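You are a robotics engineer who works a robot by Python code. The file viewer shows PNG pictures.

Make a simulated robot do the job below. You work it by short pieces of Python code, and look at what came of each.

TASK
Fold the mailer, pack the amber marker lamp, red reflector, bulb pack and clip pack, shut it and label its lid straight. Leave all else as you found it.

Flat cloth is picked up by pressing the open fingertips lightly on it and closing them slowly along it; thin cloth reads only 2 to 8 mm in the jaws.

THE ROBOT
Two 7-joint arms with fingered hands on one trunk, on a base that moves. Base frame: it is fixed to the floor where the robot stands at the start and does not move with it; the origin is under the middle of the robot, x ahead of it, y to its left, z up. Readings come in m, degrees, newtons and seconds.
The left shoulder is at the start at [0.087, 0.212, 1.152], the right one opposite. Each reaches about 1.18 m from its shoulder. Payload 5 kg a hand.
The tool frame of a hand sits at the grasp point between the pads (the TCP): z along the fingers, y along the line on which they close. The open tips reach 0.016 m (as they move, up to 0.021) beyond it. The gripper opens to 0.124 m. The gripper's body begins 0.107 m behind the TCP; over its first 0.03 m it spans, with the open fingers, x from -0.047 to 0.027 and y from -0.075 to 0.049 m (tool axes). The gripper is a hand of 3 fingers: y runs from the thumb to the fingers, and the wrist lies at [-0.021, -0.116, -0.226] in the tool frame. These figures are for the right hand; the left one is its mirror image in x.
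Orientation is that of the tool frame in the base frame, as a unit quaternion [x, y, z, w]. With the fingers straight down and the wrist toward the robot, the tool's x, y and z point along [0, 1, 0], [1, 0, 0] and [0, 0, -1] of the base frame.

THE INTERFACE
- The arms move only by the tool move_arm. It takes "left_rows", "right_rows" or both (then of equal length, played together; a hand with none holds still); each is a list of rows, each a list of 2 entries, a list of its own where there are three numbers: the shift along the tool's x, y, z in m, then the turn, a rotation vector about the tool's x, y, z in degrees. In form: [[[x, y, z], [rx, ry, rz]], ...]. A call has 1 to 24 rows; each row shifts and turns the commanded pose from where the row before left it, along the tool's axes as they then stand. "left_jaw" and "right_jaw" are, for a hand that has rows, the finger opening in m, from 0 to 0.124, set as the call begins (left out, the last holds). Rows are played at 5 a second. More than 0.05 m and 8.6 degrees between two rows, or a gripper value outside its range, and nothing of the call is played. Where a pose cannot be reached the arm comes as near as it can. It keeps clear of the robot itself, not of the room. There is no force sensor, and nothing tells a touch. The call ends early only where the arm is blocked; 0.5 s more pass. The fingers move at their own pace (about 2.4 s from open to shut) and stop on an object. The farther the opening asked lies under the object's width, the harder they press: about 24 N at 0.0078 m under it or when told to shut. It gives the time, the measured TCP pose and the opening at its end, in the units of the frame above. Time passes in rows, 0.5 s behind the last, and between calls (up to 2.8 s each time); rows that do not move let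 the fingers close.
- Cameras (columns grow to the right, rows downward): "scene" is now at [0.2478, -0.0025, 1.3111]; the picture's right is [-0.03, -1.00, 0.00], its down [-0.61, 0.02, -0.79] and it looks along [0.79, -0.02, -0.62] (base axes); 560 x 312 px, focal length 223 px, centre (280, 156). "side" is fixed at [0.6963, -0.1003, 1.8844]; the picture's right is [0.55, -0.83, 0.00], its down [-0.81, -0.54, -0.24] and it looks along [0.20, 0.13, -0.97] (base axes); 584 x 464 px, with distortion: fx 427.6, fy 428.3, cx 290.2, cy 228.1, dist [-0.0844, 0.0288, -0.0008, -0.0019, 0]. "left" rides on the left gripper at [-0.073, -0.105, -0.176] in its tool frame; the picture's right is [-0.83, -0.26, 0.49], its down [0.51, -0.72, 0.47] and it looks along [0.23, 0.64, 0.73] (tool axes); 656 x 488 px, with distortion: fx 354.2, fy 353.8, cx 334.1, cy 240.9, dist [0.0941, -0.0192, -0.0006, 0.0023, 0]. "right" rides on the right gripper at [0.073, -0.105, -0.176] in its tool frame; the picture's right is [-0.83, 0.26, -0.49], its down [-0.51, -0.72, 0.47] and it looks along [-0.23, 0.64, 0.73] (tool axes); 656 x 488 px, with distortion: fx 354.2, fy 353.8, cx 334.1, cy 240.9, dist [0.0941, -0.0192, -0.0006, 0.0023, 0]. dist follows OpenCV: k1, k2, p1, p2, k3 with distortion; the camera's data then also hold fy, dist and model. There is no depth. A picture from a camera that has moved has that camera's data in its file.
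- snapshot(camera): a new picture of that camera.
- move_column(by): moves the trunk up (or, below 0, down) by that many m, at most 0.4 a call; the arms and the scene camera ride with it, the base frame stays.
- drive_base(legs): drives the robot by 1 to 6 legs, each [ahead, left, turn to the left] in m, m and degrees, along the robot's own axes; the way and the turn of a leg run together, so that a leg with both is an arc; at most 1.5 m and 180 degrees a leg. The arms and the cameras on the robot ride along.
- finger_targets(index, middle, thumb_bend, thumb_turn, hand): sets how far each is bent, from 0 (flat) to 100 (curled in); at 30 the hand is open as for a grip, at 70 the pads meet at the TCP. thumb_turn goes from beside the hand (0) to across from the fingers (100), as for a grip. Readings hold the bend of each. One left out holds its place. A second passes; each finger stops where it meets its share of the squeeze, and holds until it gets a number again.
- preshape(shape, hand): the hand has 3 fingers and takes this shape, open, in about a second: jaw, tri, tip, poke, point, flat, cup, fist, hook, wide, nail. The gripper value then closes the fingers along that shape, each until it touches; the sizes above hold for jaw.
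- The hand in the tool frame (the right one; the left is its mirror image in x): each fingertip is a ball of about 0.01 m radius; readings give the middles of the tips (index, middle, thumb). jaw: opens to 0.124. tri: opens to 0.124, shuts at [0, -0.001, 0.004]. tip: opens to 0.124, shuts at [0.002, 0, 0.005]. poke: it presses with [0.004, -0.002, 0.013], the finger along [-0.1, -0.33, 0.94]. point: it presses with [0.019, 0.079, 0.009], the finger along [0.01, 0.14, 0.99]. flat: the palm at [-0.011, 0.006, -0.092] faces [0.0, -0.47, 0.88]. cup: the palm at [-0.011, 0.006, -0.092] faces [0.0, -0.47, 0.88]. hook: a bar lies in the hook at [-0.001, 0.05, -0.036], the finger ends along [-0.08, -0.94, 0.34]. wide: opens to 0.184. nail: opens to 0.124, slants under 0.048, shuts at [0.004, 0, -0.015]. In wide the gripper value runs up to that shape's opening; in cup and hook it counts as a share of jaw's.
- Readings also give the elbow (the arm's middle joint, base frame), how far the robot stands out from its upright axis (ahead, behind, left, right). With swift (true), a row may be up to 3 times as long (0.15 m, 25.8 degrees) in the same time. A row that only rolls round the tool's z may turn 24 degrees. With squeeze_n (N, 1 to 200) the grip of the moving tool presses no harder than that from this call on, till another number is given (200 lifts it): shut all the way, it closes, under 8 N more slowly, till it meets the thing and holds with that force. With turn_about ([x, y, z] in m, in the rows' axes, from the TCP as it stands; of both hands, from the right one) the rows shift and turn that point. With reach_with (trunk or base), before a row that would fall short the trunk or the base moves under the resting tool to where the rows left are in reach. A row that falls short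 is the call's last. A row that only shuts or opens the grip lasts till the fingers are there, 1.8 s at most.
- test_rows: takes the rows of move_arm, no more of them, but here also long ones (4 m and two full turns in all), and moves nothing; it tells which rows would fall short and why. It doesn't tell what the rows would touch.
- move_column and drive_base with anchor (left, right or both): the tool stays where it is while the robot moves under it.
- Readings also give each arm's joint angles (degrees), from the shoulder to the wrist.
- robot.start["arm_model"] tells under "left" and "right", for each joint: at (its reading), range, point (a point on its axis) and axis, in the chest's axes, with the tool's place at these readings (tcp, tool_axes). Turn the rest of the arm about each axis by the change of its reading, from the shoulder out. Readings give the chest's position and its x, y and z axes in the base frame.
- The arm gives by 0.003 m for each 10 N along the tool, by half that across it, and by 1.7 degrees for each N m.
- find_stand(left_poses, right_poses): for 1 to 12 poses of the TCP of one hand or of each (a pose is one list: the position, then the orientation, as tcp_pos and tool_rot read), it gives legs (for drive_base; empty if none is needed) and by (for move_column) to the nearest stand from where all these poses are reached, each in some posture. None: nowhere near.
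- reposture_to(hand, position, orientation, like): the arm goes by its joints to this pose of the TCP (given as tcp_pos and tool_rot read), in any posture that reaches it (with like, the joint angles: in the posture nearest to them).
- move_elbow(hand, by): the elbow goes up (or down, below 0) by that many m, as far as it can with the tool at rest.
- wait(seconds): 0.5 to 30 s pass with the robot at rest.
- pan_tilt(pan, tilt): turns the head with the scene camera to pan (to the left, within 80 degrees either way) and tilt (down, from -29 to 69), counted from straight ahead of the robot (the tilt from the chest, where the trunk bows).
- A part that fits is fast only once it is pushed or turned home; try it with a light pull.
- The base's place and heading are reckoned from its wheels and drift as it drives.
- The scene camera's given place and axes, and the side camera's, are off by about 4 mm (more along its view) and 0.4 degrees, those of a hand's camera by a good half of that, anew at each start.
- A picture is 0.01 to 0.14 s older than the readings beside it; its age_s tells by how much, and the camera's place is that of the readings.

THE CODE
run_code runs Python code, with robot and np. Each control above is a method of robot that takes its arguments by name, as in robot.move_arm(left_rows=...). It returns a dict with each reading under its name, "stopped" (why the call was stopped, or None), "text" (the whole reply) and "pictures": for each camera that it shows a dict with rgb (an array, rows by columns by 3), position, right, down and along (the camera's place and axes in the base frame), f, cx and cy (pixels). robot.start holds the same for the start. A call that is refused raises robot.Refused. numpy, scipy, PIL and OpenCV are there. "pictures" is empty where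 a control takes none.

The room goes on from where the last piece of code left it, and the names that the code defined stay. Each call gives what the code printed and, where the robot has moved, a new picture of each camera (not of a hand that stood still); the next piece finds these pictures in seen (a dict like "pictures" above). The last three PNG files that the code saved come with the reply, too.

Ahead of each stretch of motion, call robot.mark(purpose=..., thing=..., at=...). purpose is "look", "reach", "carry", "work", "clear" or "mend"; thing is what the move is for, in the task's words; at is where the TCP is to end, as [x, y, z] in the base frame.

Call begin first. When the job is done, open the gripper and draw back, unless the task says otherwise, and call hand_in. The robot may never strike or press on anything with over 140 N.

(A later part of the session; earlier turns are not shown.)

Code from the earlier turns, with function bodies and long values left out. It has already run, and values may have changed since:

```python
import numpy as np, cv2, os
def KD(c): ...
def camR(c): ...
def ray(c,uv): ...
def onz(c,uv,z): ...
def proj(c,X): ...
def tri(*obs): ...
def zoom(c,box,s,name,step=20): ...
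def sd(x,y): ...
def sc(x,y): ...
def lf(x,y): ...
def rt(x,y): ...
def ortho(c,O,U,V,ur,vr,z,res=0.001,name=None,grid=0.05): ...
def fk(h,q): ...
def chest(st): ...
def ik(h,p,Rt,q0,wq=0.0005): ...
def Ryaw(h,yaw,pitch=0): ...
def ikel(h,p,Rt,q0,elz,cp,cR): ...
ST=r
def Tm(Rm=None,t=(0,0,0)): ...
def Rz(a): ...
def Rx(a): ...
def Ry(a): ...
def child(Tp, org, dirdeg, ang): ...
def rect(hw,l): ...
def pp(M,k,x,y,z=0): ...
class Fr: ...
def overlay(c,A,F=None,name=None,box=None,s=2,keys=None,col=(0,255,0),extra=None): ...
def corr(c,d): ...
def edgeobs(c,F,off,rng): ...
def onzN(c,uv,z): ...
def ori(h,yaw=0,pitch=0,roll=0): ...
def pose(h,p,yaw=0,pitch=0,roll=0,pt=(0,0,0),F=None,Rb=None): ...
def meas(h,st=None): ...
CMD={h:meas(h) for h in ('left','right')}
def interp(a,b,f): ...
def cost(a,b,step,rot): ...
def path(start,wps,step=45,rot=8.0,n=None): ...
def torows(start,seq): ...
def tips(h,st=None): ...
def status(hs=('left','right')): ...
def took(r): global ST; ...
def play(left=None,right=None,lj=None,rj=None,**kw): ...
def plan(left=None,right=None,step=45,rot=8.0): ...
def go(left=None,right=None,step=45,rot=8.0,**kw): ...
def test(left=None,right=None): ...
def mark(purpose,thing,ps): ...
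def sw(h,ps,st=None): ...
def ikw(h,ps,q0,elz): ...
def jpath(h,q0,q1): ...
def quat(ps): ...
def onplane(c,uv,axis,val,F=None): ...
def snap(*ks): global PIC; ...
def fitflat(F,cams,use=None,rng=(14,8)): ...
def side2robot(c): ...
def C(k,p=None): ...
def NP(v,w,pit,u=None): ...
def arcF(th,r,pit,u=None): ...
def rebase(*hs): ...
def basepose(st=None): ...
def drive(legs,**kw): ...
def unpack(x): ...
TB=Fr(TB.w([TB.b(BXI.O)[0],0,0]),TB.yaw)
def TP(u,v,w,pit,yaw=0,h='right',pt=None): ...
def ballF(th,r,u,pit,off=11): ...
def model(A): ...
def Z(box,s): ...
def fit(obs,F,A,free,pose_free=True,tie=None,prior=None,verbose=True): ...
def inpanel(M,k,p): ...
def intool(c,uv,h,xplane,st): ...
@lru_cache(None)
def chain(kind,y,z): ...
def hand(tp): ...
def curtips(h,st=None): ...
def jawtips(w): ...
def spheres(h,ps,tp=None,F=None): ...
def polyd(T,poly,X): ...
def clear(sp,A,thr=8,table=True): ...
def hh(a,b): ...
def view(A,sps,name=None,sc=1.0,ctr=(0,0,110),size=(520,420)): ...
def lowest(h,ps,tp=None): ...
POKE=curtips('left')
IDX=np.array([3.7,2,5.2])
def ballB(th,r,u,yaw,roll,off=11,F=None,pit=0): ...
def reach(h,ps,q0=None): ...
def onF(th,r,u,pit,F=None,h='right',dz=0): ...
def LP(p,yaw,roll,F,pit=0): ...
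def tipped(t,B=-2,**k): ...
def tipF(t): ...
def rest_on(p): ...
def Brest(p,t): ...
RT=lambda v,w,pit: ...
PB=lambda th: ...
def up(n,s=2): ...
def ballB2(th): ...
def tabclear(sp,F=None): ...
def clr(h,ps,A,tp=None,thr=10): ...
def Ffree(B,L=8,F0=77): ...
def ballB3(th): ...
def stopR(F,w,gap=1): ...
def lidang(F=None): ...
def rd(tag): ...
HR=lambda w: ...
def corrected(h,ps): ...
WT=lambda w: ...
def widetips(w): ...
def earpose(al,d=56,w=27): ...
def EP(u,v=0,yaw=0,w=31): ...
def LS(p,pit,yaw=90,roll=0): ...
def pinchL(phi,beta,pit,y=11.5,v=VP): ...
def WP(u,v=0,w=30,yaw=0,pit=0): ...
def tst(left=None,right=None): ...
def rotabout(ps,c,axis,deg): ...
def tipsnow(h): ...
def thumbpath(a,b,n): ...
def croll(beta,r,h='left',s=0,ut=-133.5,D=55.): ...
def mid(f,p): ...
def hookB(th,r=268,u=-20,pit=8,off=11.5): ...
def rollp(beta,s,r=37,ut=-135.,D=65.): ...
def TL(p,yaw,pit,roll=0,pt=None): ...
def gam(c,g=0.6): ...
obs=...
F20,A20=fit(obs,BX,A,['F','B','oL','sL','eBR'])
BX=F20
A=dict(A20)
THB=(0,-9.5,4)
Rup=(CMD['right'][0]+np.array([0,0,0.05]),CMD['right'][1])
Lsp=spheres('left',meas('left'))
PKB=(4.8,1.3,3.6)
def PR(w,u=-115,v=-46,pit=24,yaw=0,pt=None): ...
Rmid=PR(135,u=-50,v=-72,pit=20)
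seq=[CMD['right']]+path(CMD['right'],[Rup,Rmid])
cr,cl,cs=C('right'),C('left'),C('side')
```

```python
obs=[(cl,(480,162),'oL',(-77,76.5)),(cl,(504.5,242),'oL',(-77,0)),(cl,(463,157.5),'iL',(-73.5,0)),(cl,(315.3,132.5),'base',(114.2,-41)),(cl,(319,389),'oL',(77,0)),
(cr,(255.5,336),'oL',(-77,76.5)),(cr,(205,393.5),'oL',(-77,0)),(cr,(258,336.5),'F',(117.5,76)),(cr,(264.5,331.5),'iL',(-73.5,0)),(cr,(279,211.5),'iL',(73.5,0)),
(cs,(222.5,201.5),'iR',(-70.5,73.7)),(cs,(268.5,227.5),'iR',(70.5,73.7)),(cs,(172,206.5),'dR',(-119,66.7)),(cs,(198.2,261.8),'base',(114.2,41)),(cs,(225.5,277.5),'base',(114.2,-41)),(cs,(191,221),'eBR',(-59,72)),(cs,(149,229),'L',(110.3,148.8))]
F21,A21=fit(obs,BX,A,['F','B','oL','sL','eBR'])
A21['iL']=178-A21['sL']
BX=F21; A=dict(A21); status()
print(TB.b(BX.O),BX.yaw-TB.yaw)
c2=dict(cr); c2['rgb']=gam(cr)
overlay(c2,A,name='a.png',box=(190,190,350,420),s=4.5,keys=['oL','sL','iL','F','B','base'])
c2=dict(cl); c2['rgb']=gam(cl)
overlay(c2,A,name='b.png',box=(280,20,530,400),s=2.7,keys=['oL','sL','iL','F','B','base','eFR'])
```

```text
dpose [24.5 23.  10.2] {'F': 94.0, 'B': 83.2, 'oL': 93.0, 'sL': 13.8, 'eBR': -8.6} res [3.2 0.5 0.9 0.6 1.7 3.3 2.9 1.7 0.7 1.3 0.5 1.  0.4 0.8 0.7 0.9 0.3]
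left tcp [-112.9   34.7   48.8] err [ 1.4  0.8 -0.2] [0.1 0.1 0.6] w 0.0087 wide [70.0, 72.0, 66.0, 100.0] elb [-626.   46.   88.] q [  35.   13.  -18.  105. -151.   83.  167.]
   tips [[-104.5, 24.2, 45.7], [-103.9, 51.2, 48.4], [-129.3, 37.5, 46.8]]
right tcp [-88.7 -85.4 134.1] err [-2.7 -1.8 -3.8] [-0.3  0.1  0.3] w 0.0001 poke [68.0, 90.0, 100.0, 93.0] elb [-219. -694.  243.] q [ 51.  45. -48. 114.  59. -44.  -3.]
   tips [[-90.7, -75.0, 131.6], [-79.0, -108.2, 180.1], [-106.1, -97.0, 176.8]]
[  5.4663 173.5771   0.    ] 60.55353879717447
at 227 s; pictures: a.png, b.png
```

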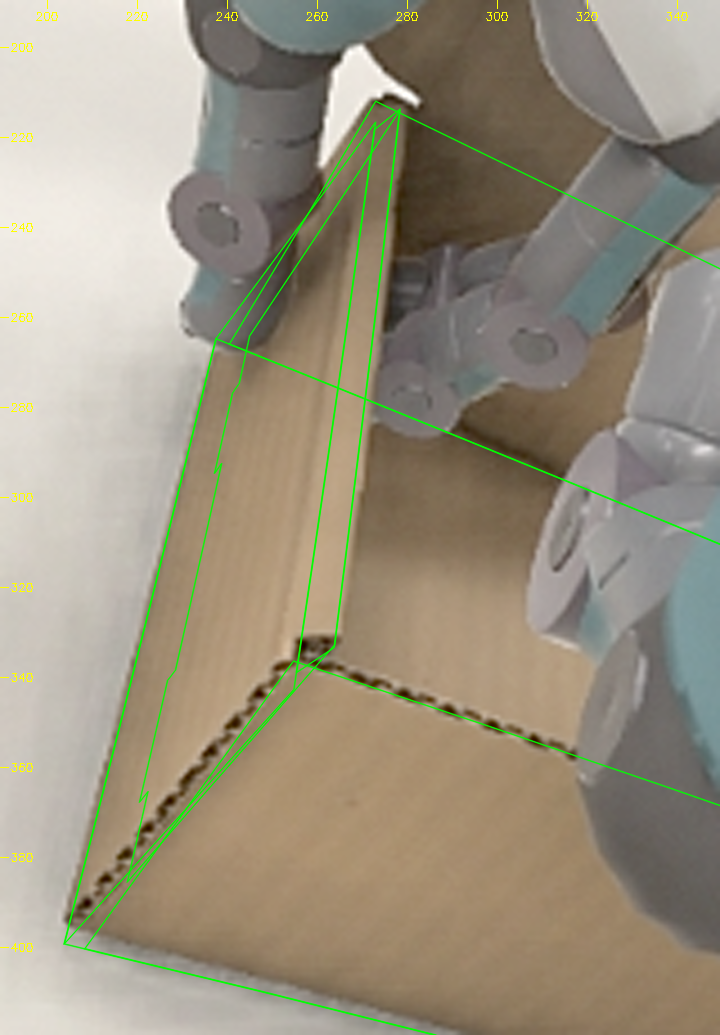

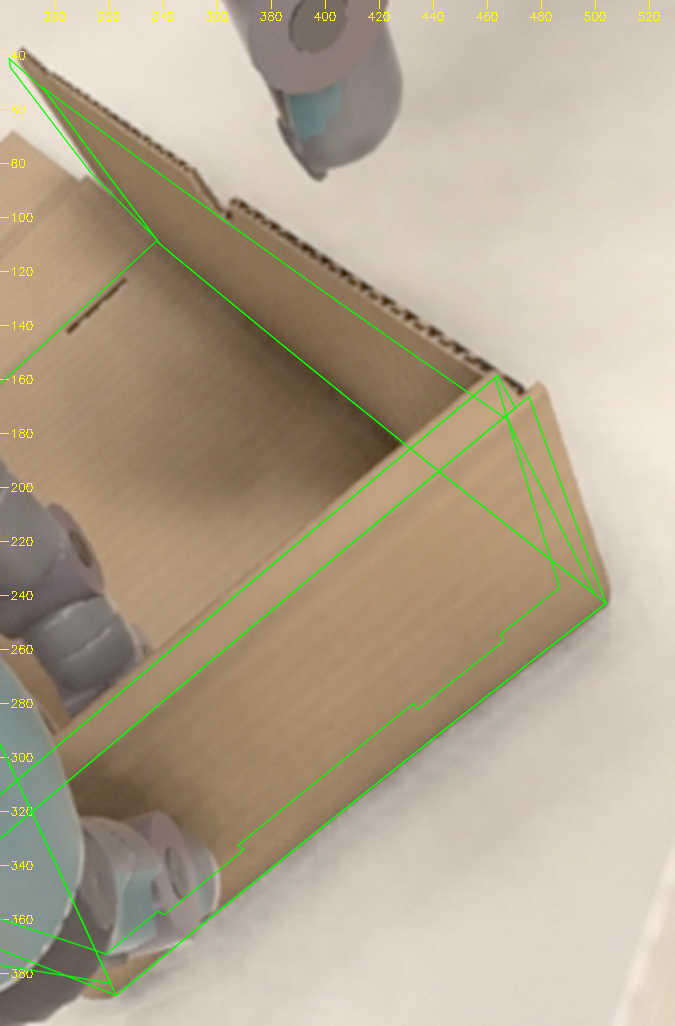

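```python
obs2=obs+[(cl,(288.5,38),'eFR',(59,72)),(cl,(474,165),'F',(117.5,76))]
A['sL']=55;A['oL']=90;A['F']=90
F21,A21=fit(obs2,BX,A,['F','B','oL','sL','eBR','eFR','z','tilt','roll'])
A21['iL']=178-A21['sL']
print(pp(model(A21),'base',-121,-77),pp(model(A21),'base',-121,77),pp(model(A21),'base',121,-77),pp(model(A21),'iR',70.5,73.7),pp(model(A21),'iR',-70.5,73.7),pp(model(A21),'iL',0,0))
BX=F21; A=dict(A21); status()
c2=dict(cr); c2['rgb']=gam(cr)
overlay(c2,A,name='a.png',box=(190,190,350,420),s=4.5,keys=['oL','sL','iL','F','B','base'])
c2=dict(cl); c2['rgb']=gam(cl)
overlay(c2,A,name='b.png',box=(280,20,530,400),s=2.7,keys=['oL','sL','iL','F','B','base','eFR'])
```

```text
dpose [-2.   0.1 -0.1] {'F': 91.2, 'B': 83.2, 'oL': 90.6, 'sL': 55.0, 'eBR': -8.1, 'eFR': -6.7, 'z': 4.5, 'tilt': -0.3, 'roll': 0.7} res [0.7 0.5 0.7 0.4 0.2 1.7 0.9 1.1 0.3 0.5 0.3 0.4 0.2 0.6 0.1 0.6 0.3 0.  0.7]
[-121.0033  -77.0002    4.1206] [-121.0033   76.9977    4.9184] [120.9795 -76.9853   1.2395] [279.1683 -70.4756  -0.6102] [279.1683  70.5225   0.1202] [-112.6911   -0.4205   85.4426]
left tcp [-111.    34.5   48.8] err [ 1.4  0.8 -0.2] [0.1 0.1 0.6] w 0.0087 wide [70.0, 72.0, 66.0, 100.0] elb [-624.   45.   88.] q [  35.   13.  -18.  105. -151.   83.  167.]
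   tips [[-102.5, 24.0, 45.7], [-102.0, 51.0, 48.4], [-127.4, 37.2, 46.8]]
right tcp [-86.6 -85.6 134.1] err [-2.7 -1.8 -3.8] [-0.3  0.1  0.3] w 0.0001 poke [68.0, 90.0, 100.0, 93.0] elb [-216. -695.  243.] q [ 51.  45. -48. 114.  59. -44.  -3.]
   tips [[-88.6, -75.1, 131.6], [-76.9, -108.4, 180.1], [-104.0, -97.2, 176.8]]
at 227 s; pictures: a.png, b.png
```

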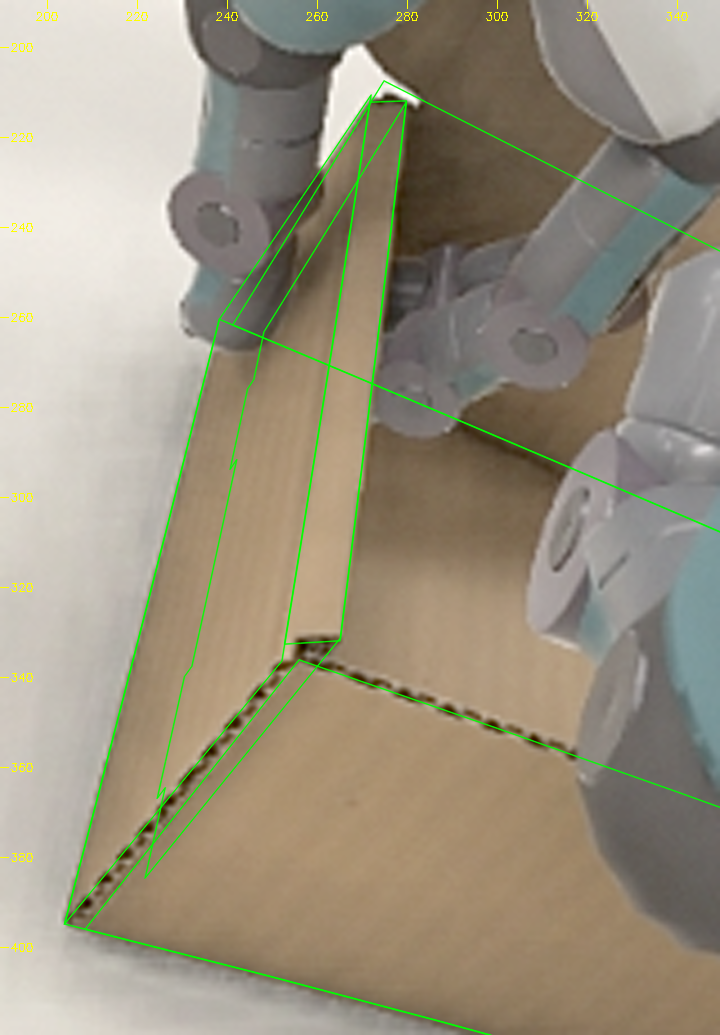

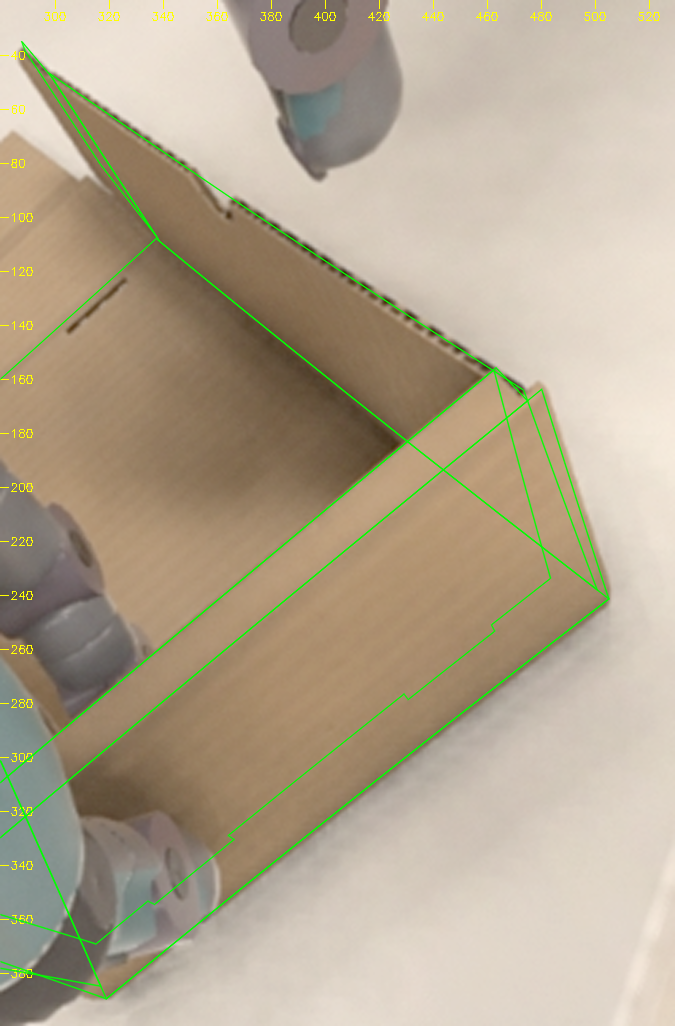

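```python
PKB=(3.8,8.5,5.7)
offR=np.array([-2.7,-1.8,-3.8])
def PR(w,u=-114.3,v=-35,pit=22,yaw=-10): return pose('right',np.array([u,v,w])-offR,yaw,pit,0,pt=PKB)
A.update(z=0,tilt=0,roll=0)
Ld=(CMD['left'][0]+np.array([0,0,-0.007]),CMD['left'][1])
seqR=path(CMD['right'],[PR(108),PR(94)],step=25)
print(len(seqR),hh(spheres('left',Ld),spheres('right',PR(80))),tst(right=seqR))
mark('work','left inner wall, its top down',PR(88))
play(left=path(CMD['left'],[Ld],n=2),right=seqR)
status()
snap('right','left','side')
cr,cl,cs=C('right'),C('left'),C('side')
overlay(cr,A,name='a.png',s=1.5,keys=['oL','sL','iL','F','B','base'])
c2=dict(cl); c2['rgb']=gam(cl)
overlay(c2,A,name='b.png',box=(280,20,530,400),s=2.7,keys=['oL','sL','iL','F','B','base','eFR'])
```

```text
3 (12, 'palm', 'mid1') every row is in reach
left tcp [-111.5   34.2   44.7] err [1.  0.5 2.7] [ 0.2 -0.   0.7] w 0.0086 wide [70.0, 72.0, 66.0, 100.0] elb [-621.   42.   89.] q [  35.   13.  -18.  105. -151.   83.  166.]
   tips [[-102.9, 24.4, 41.4], [-102.4, 50.8, 44.4], [-127.8, 37.0, 42.7]]
right tcp [-109.   -43.9   95. ] err [ 0.5 -0.1 -4.9] [-0.5  0.2  0.3] w 0.0001 poke [71.0, 93.0, 100.0, 100.0] elb [-231. -659.  210.] q [ 48.  40. -50. 112.  52. -41.  -2.]
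   tips [[-113.1, -41.2, 91.2], [-99.9, -69.4, 145.5], [-121.6, -63.8, 140.4]]
at 229 s; pictures: scene, right, left, side, a.png, b.png
```

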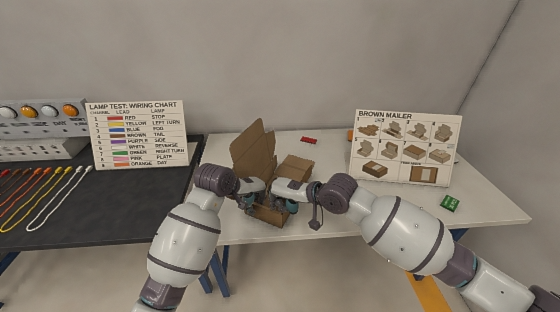

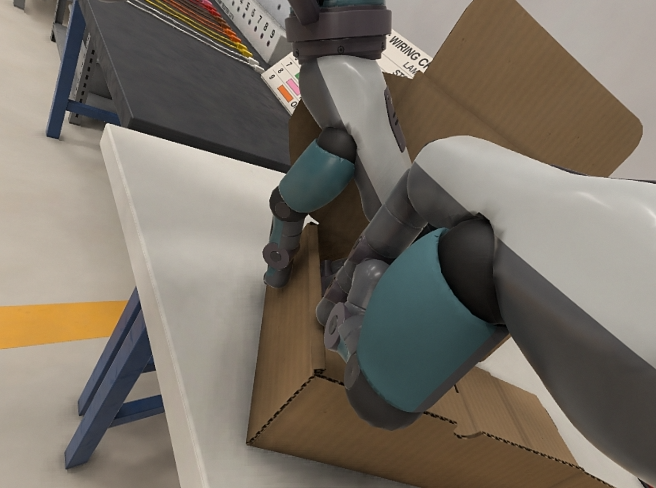

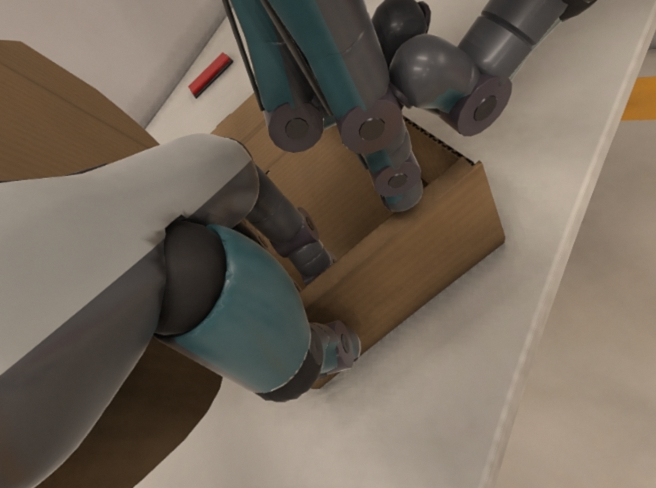

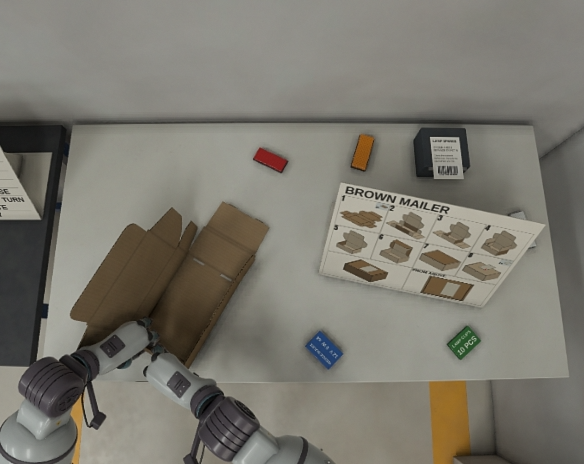

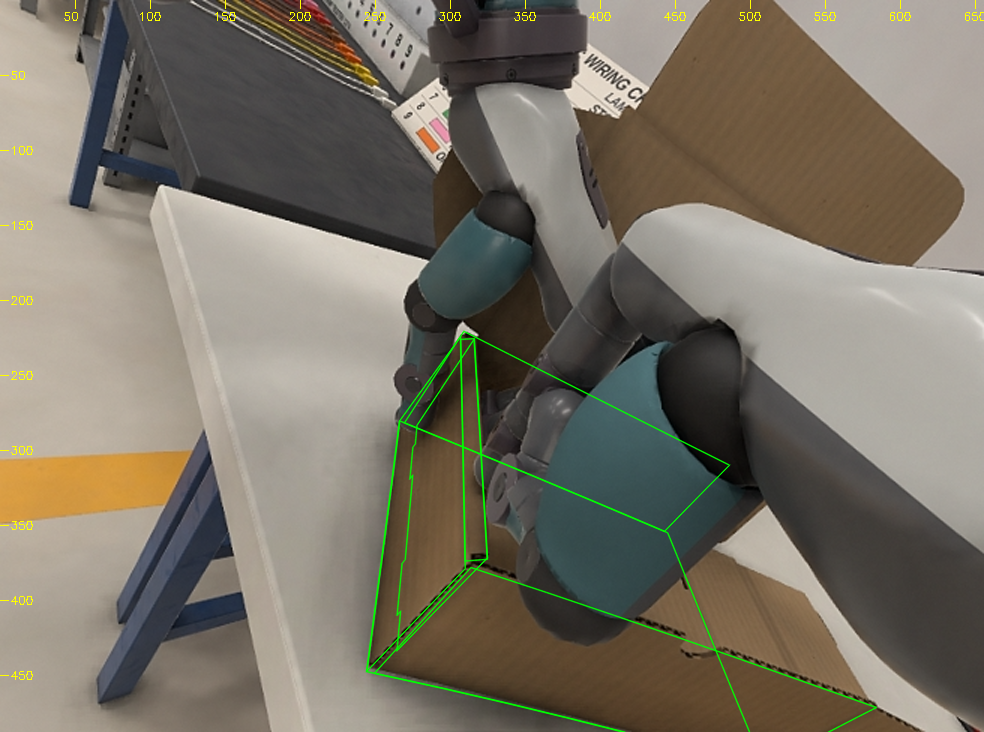

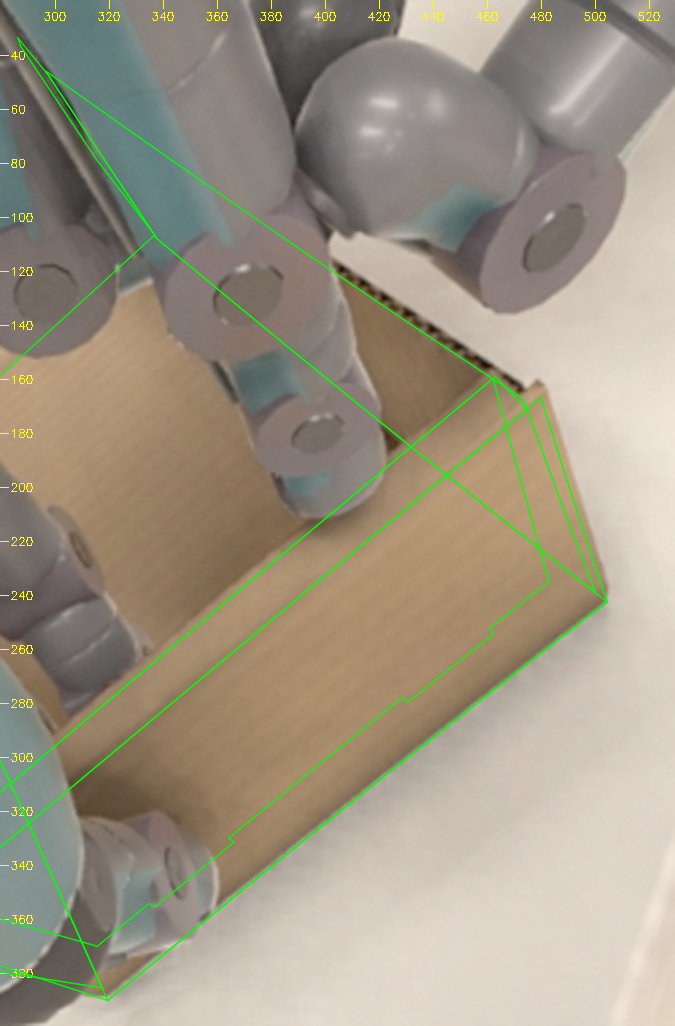

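```python
def shift(ps,d,F=None): return (ps[0]+(F or BX).R@np.array(d,float)/1000,ps[1])
Rp=shift(CMD['right'],(-1.5,0,-13))
play(right=path(CMD['right'],[Rp],n=3))
status()
snap('right','left','side')
cr,cl,cs=C('right'),C('left'),C('side')
zoom(gam(cr),(235,200,375,460),4,'a.png',10)
c2=dict(cl); c2['rgb']=gam(cl)
overlay(c2,A,name='b.png',box=(280,120,530,400),s=3.5,keys=['oL','sL','iL'])
overlay(cs,A,name='c.png',box=(50,190,290,400),s=4,keys=['L','T','dR','B','eBR','base'])
```

```text
left tcp [-111.4   33.6   44.9] err [ 1.1 -0.1  2.9] [0.1 0.1 0.7] w 0.0085 wide [70.0, 72.0, 66.0, 100.0] elb [-621.   42.   89.] q [  35.   13.  -18.  105. -151.   83.  166.]
   tips [[-102.9, 23.8, 41.6], [-102.4, 50.2, 44.5], [-127.8, 36.3, 42.9]]
right tcp [-111.   -44.3   91.8] err [ 0.1 -0.6  4.9] [ 0.  -0.1  0.3] w 0.0001 poke [70.0, 93.0, 100.0, 100.0] elb [-234. -665.  206.] q [ 47.  40. -50. 111.  52. -40.  -2.]
   tips [[-114.4, -40.3, 88.7], [-102.1, -70.3, 142.1], [-123.8, -64.6, 137.0]]
at 230 s; pictures: scene, right, side, a.png, b.png, c.png
```

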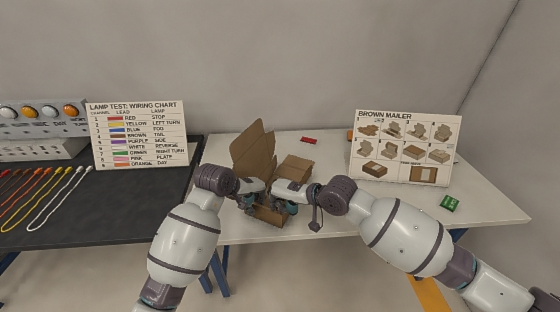

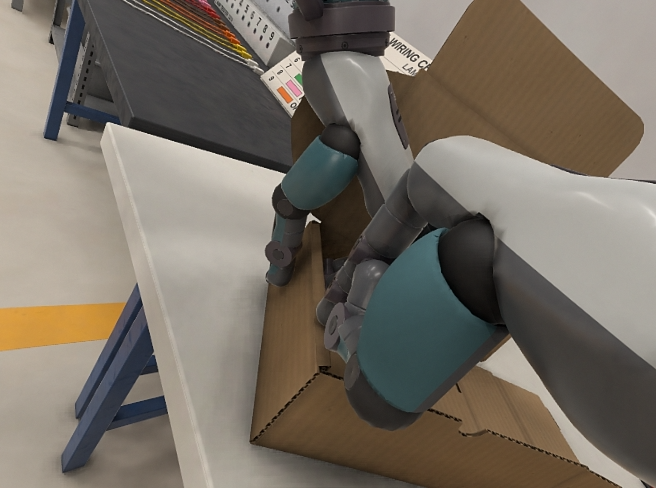

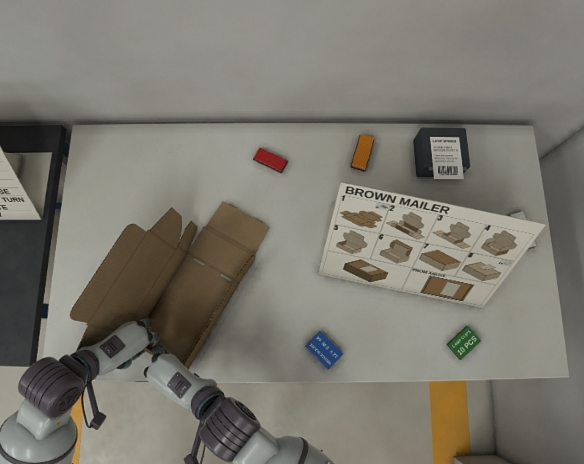

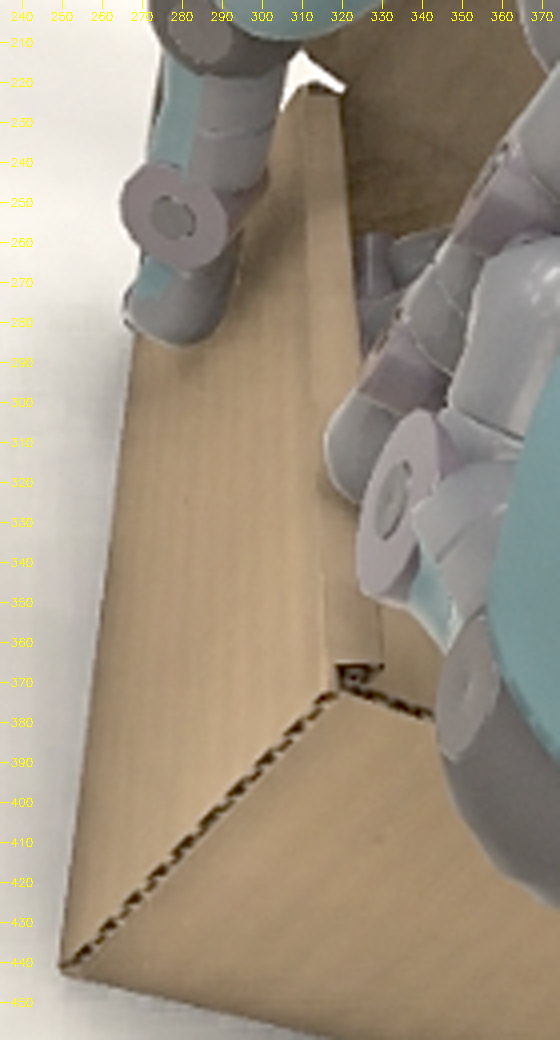

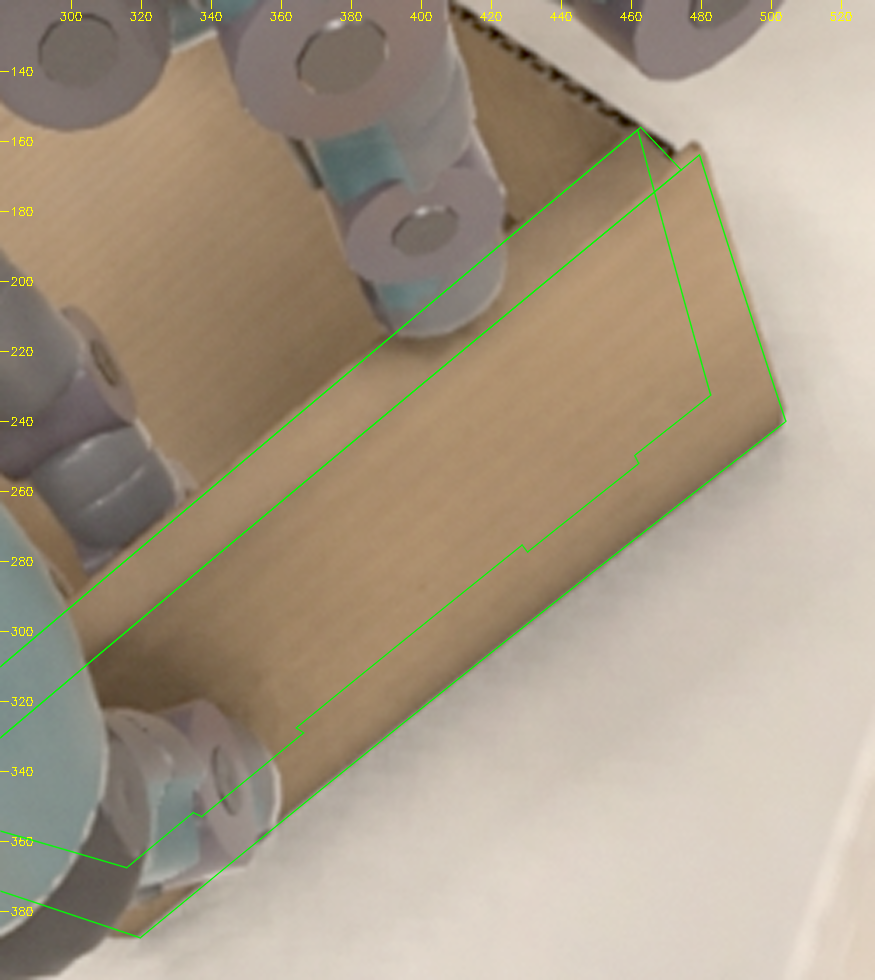

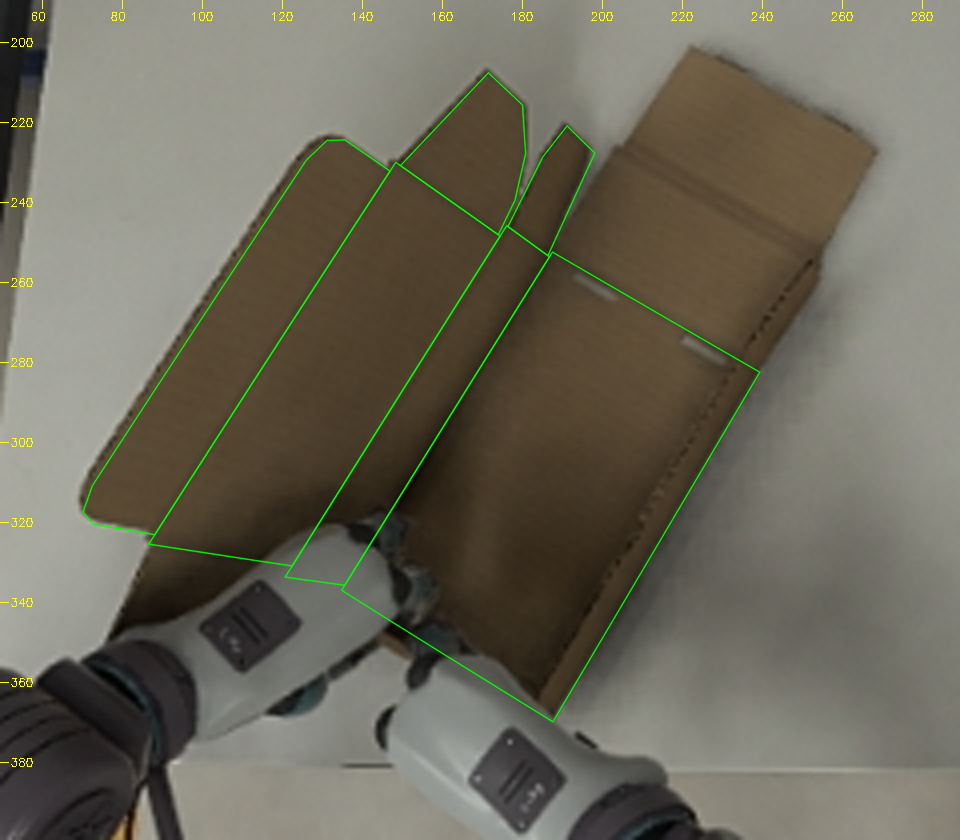

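```python
play(left=[CMD['left']]*2,squeeze_n=9)
status()
Rp=shift(CMD['right'],(0,0,-6))
play(right=path(CMD['right'],[Rp],n=2))
status()
snap('right','left','side')
cr,cl,cs=C('right'),C('left'),C('side')
zoom(gam(cr),(235,200,375,460),4,'a.png',10)
c2=dict(cl); c2['rgb']=gam(cl)
overlay(c2,A,name='b.png',box=(280,120,530,400),s=3.5,keys=['oL','sL','iL'])
overlay(cs,A,name='c.png',box=(50,190,290,400),s=4,keys=['L','T','dR','B','eBR','base'])
```

```text
left tcp [-111.6   33.7   44.9] err [0.9 0.  2.9] [0.3 0.  0.7] w 0.0099 wide [70.0, 72.0, 66.0, 100.0] elb [-622.   45.   86.] q [  35.   13.  -18.  105. -151.   83.  166.]
   tips [[-101.5, 22.6, 40.7], [-101.8, 47.0, 44.4], [-128.0, 36.5, 42.9]]
right tcp [-111.   -44.1   91.5] err [ 0.1 -0.4  4.6] [ 0.2 -0.1  0.3] w 0.0001 poke [70.0, 93.0, 100.0, 100.0] elb [-234. -665.  206.] q [ 47.  40. -50. 111.  52. -40.  -2.]
   tips [[-114.3, -41.4, 88.1], [-102.1, -70.3, 141.8], [-123.6, -66.2, 136.4]]
left tcp [-112.7   33.7   43.9] err [-0.2  0.   1.9] [0.3 0.  0.6] w 0.0101 wide [69.0, 71.0, 66.0, 100.0] elb [-622.   45.   86.] q [  34.   13.  -18.  105. -151.   83.  166.]
   tips [[-101.6, 22.9, 39.2], [-102.6, 47.0, 41.7], [-129.1, 36.5, 41.9]]
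right tcp [-110.   -44.7   90.6] err [ 1.1 -1.   9.7] [ 0.5 -0.1  0.2] w 0.0001 poke [71.0, 93.0, 100.0, 100.0] elb [-234. -661.  205.] q [ 47.  40. -50. 111.  52. -40.  -2.]
   tips [[-113.4, -40.9, 88.0], [-101.2, -71.1, 140.7], [-123.4, -65.1, 135.1]]
at 232 s; pictures: scene, side, a.png, b.png, c.png
```

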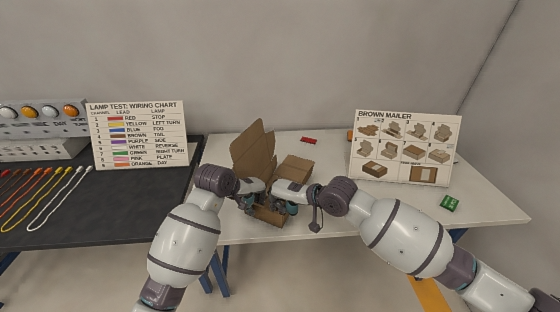

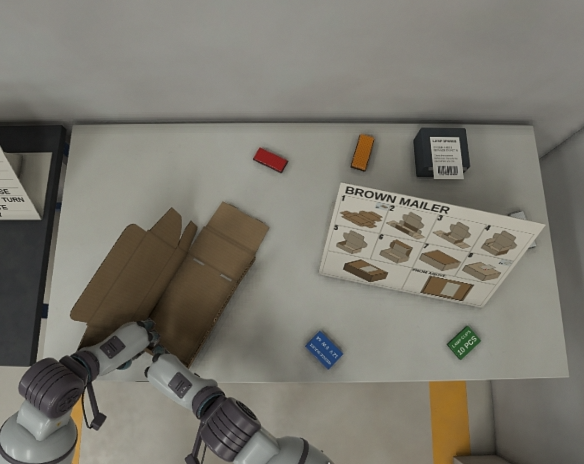

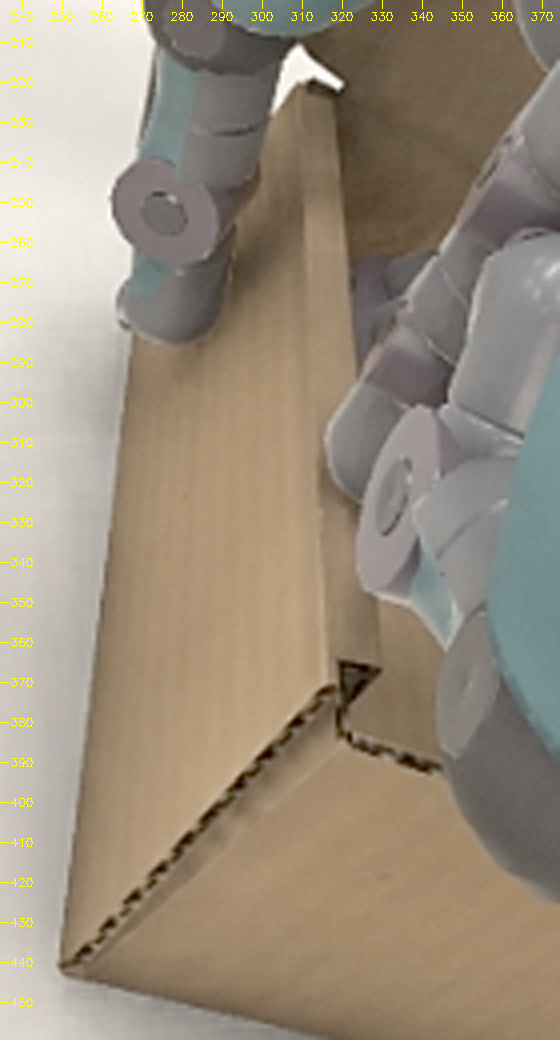

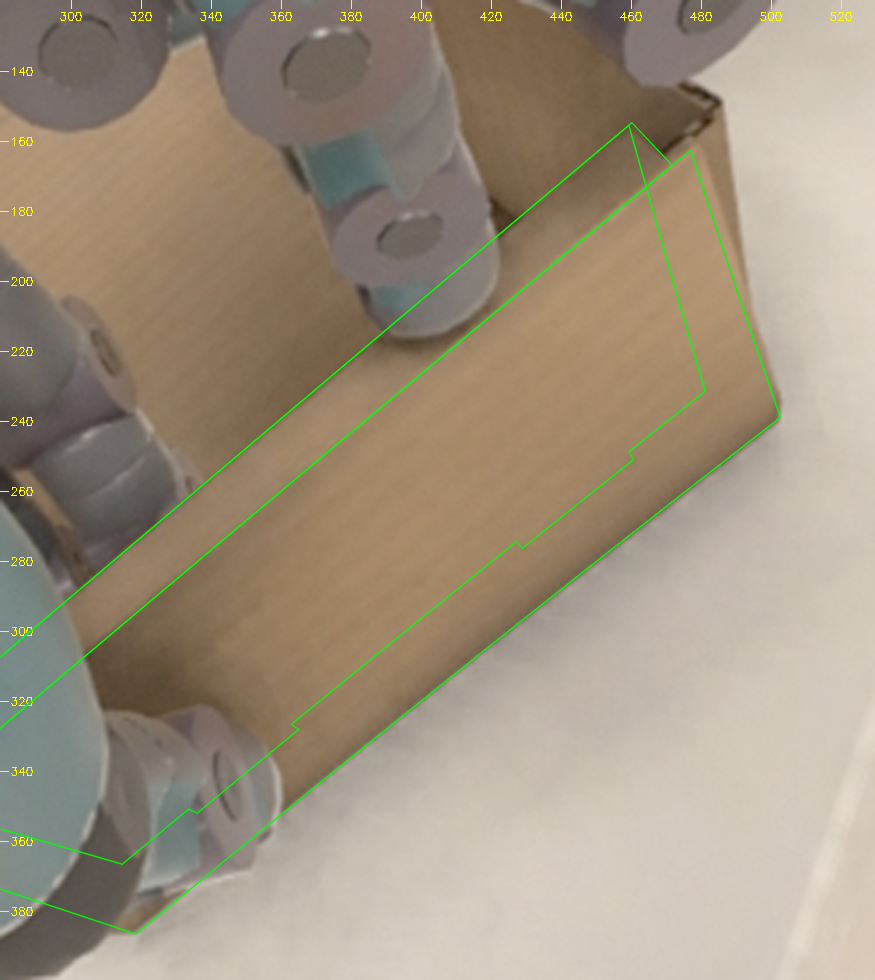

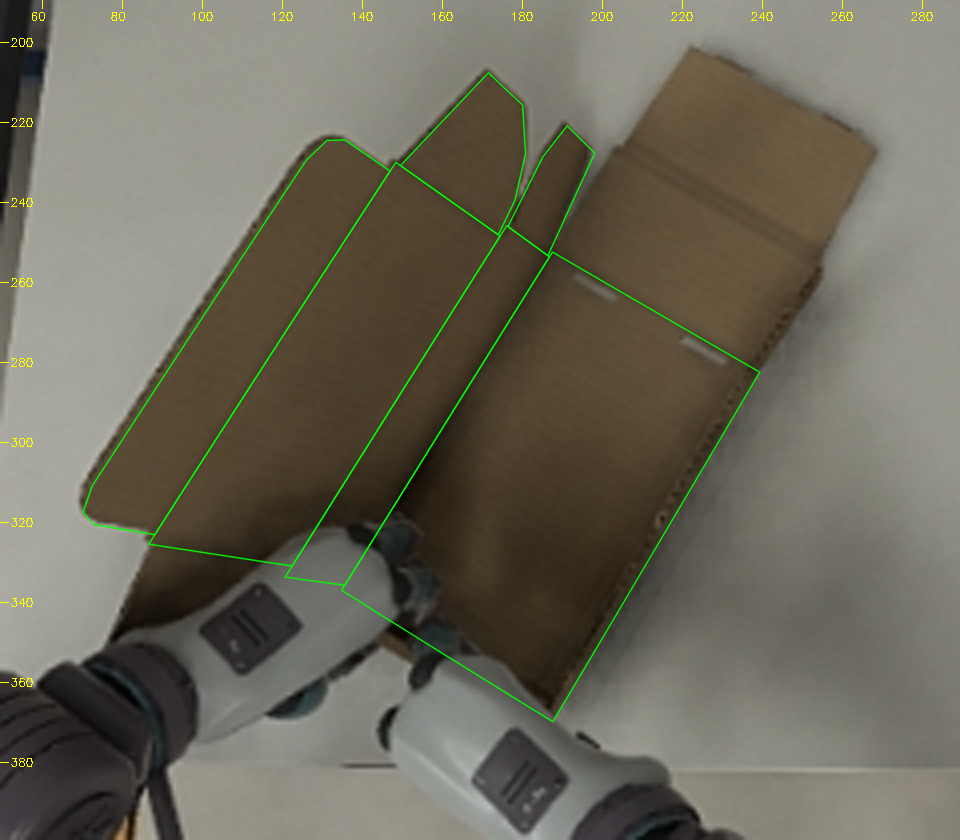

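```python
A.update(F=84,B=83.2,sL=58,iL=120,eFL=90,eBL=90)
A90=dict(A); A90['B']=90
print(clear(spheres('left',meas('left')),A90,20,table=False))
def hookP(th,r=274,u=-20,pit=19,off=11.5,yaw=-10):
    t=np.radians(th); p=(u,77+r*np.cos(t)+off*np.sin(t),-1+r*np.sin(t)-off*np.cos(t))
    return pose('right',np.array(p)-[0,0,-4],yaw,pit,0,pt=(3.7,2,5.2))
W=[PR(125),pose('right',(-70,-10,250),-10,20),pose('right',(-30,60,325),-10,18),hookP(81,r=330,pit=15),hookP(81.5,pit=15)]
seq=path(CMD['right'],W)
Lsp=spheres('left',meas('left'))
for s in seq: print(BX.b(s[0]).round(0),clr('right',s,A,POKE,15),hh(Lsp,spheres('right',s,POKE)))
seq2=[hookP(t,pit=15) for t in (85,88,90.5)]
print(clr('right',seq2[-1],A90,POKE,15),hh(Lsp,spheres('right',seq2[-1],POKE)))
print(tst(right=seq+seq2))
```

```text
[(-23, 'dL', 'wrist'), (-7, 'dL', 'palm'), (-2, 'oL', 'th3'), (-1, 'iL', 'mid3'), (0, 'iL', 'idx3'), (1, 'eBL', 'th3'), (4, 'L', 'palm'), (4, 'eBL', 'mid3'), (5, 'eBL', 'idx3'), (6, 'iL', 'th3'), (7, 'oL', 'mid3'), (8, 'oL', 'idx3'), (13, 'iL', 'idx2'), (14, 'iL', 'mid2'), (14, 'oL', 'th2'), (17, 'dL', 'th1'), (17, 'eBL', 'th2'), (17, 'sL', 'th2'), (18, 'eBL', 'idx2'), (19, 'eBL', 'mid2'), (19, 'sL', 'th3'), (20, 'B', 'mid3')]
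[-110.  -44.  123.] ([], (112, 'idx3')) (22, 'palm', 'mid1')
[-99. -35. 163.] ([], (151, 'idx3')) (24, 'palm', 'idx3')
[-86. -24. 202.] ([], (190, 'idx3')) (33, 'palm', 'idx3')
[-73. -13. 240.] ([], (229, 'idx3')) (61, 'palm', 'idx3')
[-58.  10. 272.] ([], (260, 'idx3')) (88, 'palm', 'idx3')
[-43.  37. 301.] ([], (289, 'idx3')) (117, 'wrist', 'idx3')
[-29.  66. 326.] ([], (314, 'idx3')) (139, 'wrist', 'idx3')
[-22. 108. 329.] ([], (317, 'idx3')) (144, 'wrist', 'th2')
[-17. 133. 318.] ([], (306, 'idx3')) (143, 'wrist', 'th2')
[-17. 125. 277.] ([(2, 'T', 'th2'), (4, 'T', 'th3'), (9, 'T', 'idx3'), (14, 'T', 'idx2'), (14, 'T', 'mid2'), (15, 'T', 'mid3')], (265, 'idx3')) (131, 'wrist', 'th2')
([(-1, 'T', 'idx3'), (6, 'T', 'idx2'), (10, 'T', 'th2'), (12, 'T', 'th3')], (270, 'idx3')) (119, 'palm', 'idx3')
every row is in reach
at 232 s; pictures: scene, side
```

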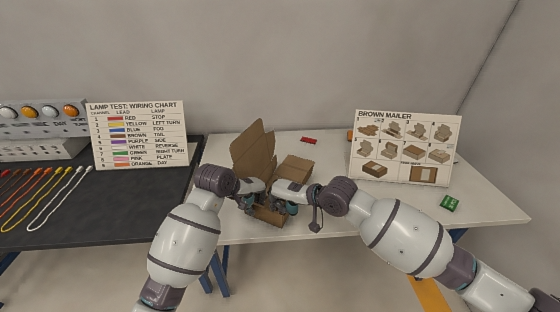

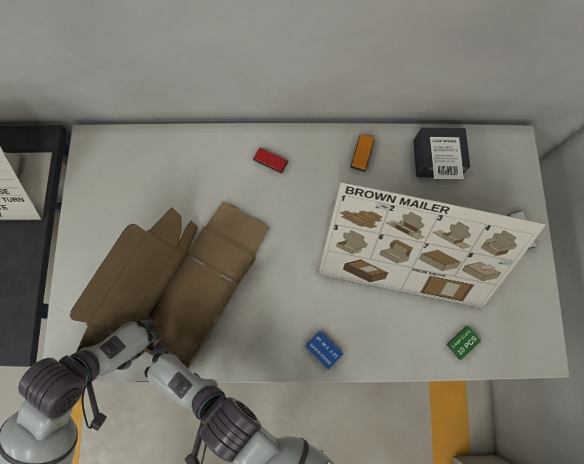

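```python
Lm=meas('left'); ctr=np.array([-115.5,35,42.])
print([x for x in clear(spheres('left',Lm),A,20,table=False) if x[1] in('dL','L')])
Rsp=spheres('right',meas('right'))
for dy in (12,18,24):
  for dp in (0,10):
    ps=rotabout(rotabout(Lm,ctr,(0,1,0),-dp),ctr,(0,0,1),dy); sp=spheres('left',ps)
    print(dy,dp,[x for x in clear(sp,A90,25,table=False) if x[1] in('dL','L')],hh(sp,Rsp))
```

```text
[(0, 'dL', 'wrist'), (15, 'dL', 'palm')]
12 0 [(-12, 'dL', 'wrist'), (0, 'dL', 'palm'), (5, 'L', 'palm'), (15, 'L', 'mid1'), (16, 'L', 'mid2'), (23, 'L', 'mid3'), (23, 'dL', 'th1')] (22, 'palm', 'mid1')
12 10 [(2, 'dL', 'wrist'), (5, 'dL', 'palm'), (11, 'L', 'palm'), (17, 'L', 'mid1'), (17, 'L', 'mid2'), (21, 'L', 'mid3'), (24, 'dL', 'mid1')] (19, 'palm', 'mid1')
18 0 [(-5, 'dL', 'wrist'), (4, 'L', 'palm'), (4, 'dL', 'palm'), (11, 'L', 'mid1'), (12, 'L', 'mid2'), (21, 'L', 'mid3')] (25, 'palm', 'mid1')
18 10 [(10, 'L', 'palm'), (10, 'dL', 'wrist'), (11, 'dL', 'palm'), (14, 'L', 'mid1'), (14, 'L', 'mid2'), (19, 'L', 'mid3'), (21, 'dL', 'mid1'), (22, 'dL', 'mid2'), (25, 'dL', 'mid3')] (20, 'palm', 'mid1')
24 0 [(1, 'L', 'palm'), (1, 'dL', 'wrist'), (4, 'dL', 'palm'), (7, 'L', 'mid1'), (8, 'L', 'mid2'), (19, 'L', 'mid3'), (22, 'dL', 'mid2'), (24, 'dL', 'mid1')] (27, 'palm', 'mid1')
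24 10 [(9, 'L', 'palm'), (10, 'L', 'mid1'), (10, 'dL', 'palm'), (11, 'L', 'mid2'), (18, 'L', 'mid3'), (18, 'dL', 'mid1'), (18, 'dL', 'wrist'), (19, 'dL', 'mid2'), (23, 'dL', 'mid3')] (21, 'palm', 'mid1')
at 232 s; pictures: none, as the robot has not moved
```

```python
Ln=shift(rotabout(rotabout(CMD['left'],ctr-[0,0,2],(0,1,0),-12),ctr,(0,0,1),15),(0,-8,1))
sp=spheres('left',Ln); print([x for x in clear(sp,A90,25,table=False) if x[1] in('dL','L')],hh(sp,Rsp))
seqL=path(CMD['left'],[Ln],rot=5)
print(tst(left=seqL))
mark('mend','mailer left wall (wrist off the dust flap)',Ln)
play(left=seqL)
status()
snap('right','left','side')
cr,cl,cs=C('right'),C('left'),C('side')
overlay(cr,A,name='a.png',s=1.5,keys=['oL','sL','iL','F','dL','T'])
c2=dict(cl); c2['rgb']=gam(cl)
overlay(c2,A,name='b.png',s=1.5,keys=['oL','sL','iL','F','dL'])
overlay(cs,A,name='c.png',box=(50,190,290,400),s=4,keys=['L','T','dR','dL','B','eBR','base'])
```

```text
[(15, 'dL', 'wrist'), (17, 'dL', 'palm'), (20, 'L', 'palm'), (24, 'L', 'mid1'), (24, 'L', 'mid2')] (11, 'palm', 'mid1')
left hand would fall short: row 4 (row 4: joint 5, 7 at its end (1 is at the shoulder); short by 0.002 m and 3.0 degrees; another posture of the arm reaches the last pose; with reach_with the robot looks for a place from which the rows are in reach)
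!! None ['left hand out of reach, approached as far as the arm can: row 4 (row 4: joint 5, 7 at its end (1 is at the shoulder); short by 0.003 m and 3.0 degrees)']
left tcp [-113.1   30.5   45. ] err [-0.4  4.1  1.5] [-0.4  1.5 -2.4] w 0.0084 wide [70.0, 70.0, 67.0, 100.0] elb [-664.  -15.   61.] q [  26.    8.  -14.  111. -164.   72.  172.]
   tips [[-101.4, 21.0, 43.7], [-103.8, 45.4, 43.1], [-129.0, 31.9, 38.0]]
right tcp [-111.3  -44.2   89.8] err [-0.2 -0.5  8.9] [ 0.5 -0.1  0.2] w 0.0001 poke [71.0, 93.0, 100.0, 100.0] elb [-234. -661.  205.] q [ 47.  40. -50. 111.  52. -40.  -2.]
   tips [[-115.4, -40.3, 86.8], [-102.5, -70.6, 139.9], [-124.7, -64.6, 134.3]]
at 233 s; pictures: scene, left, side, a.png, b.png, c.png
```

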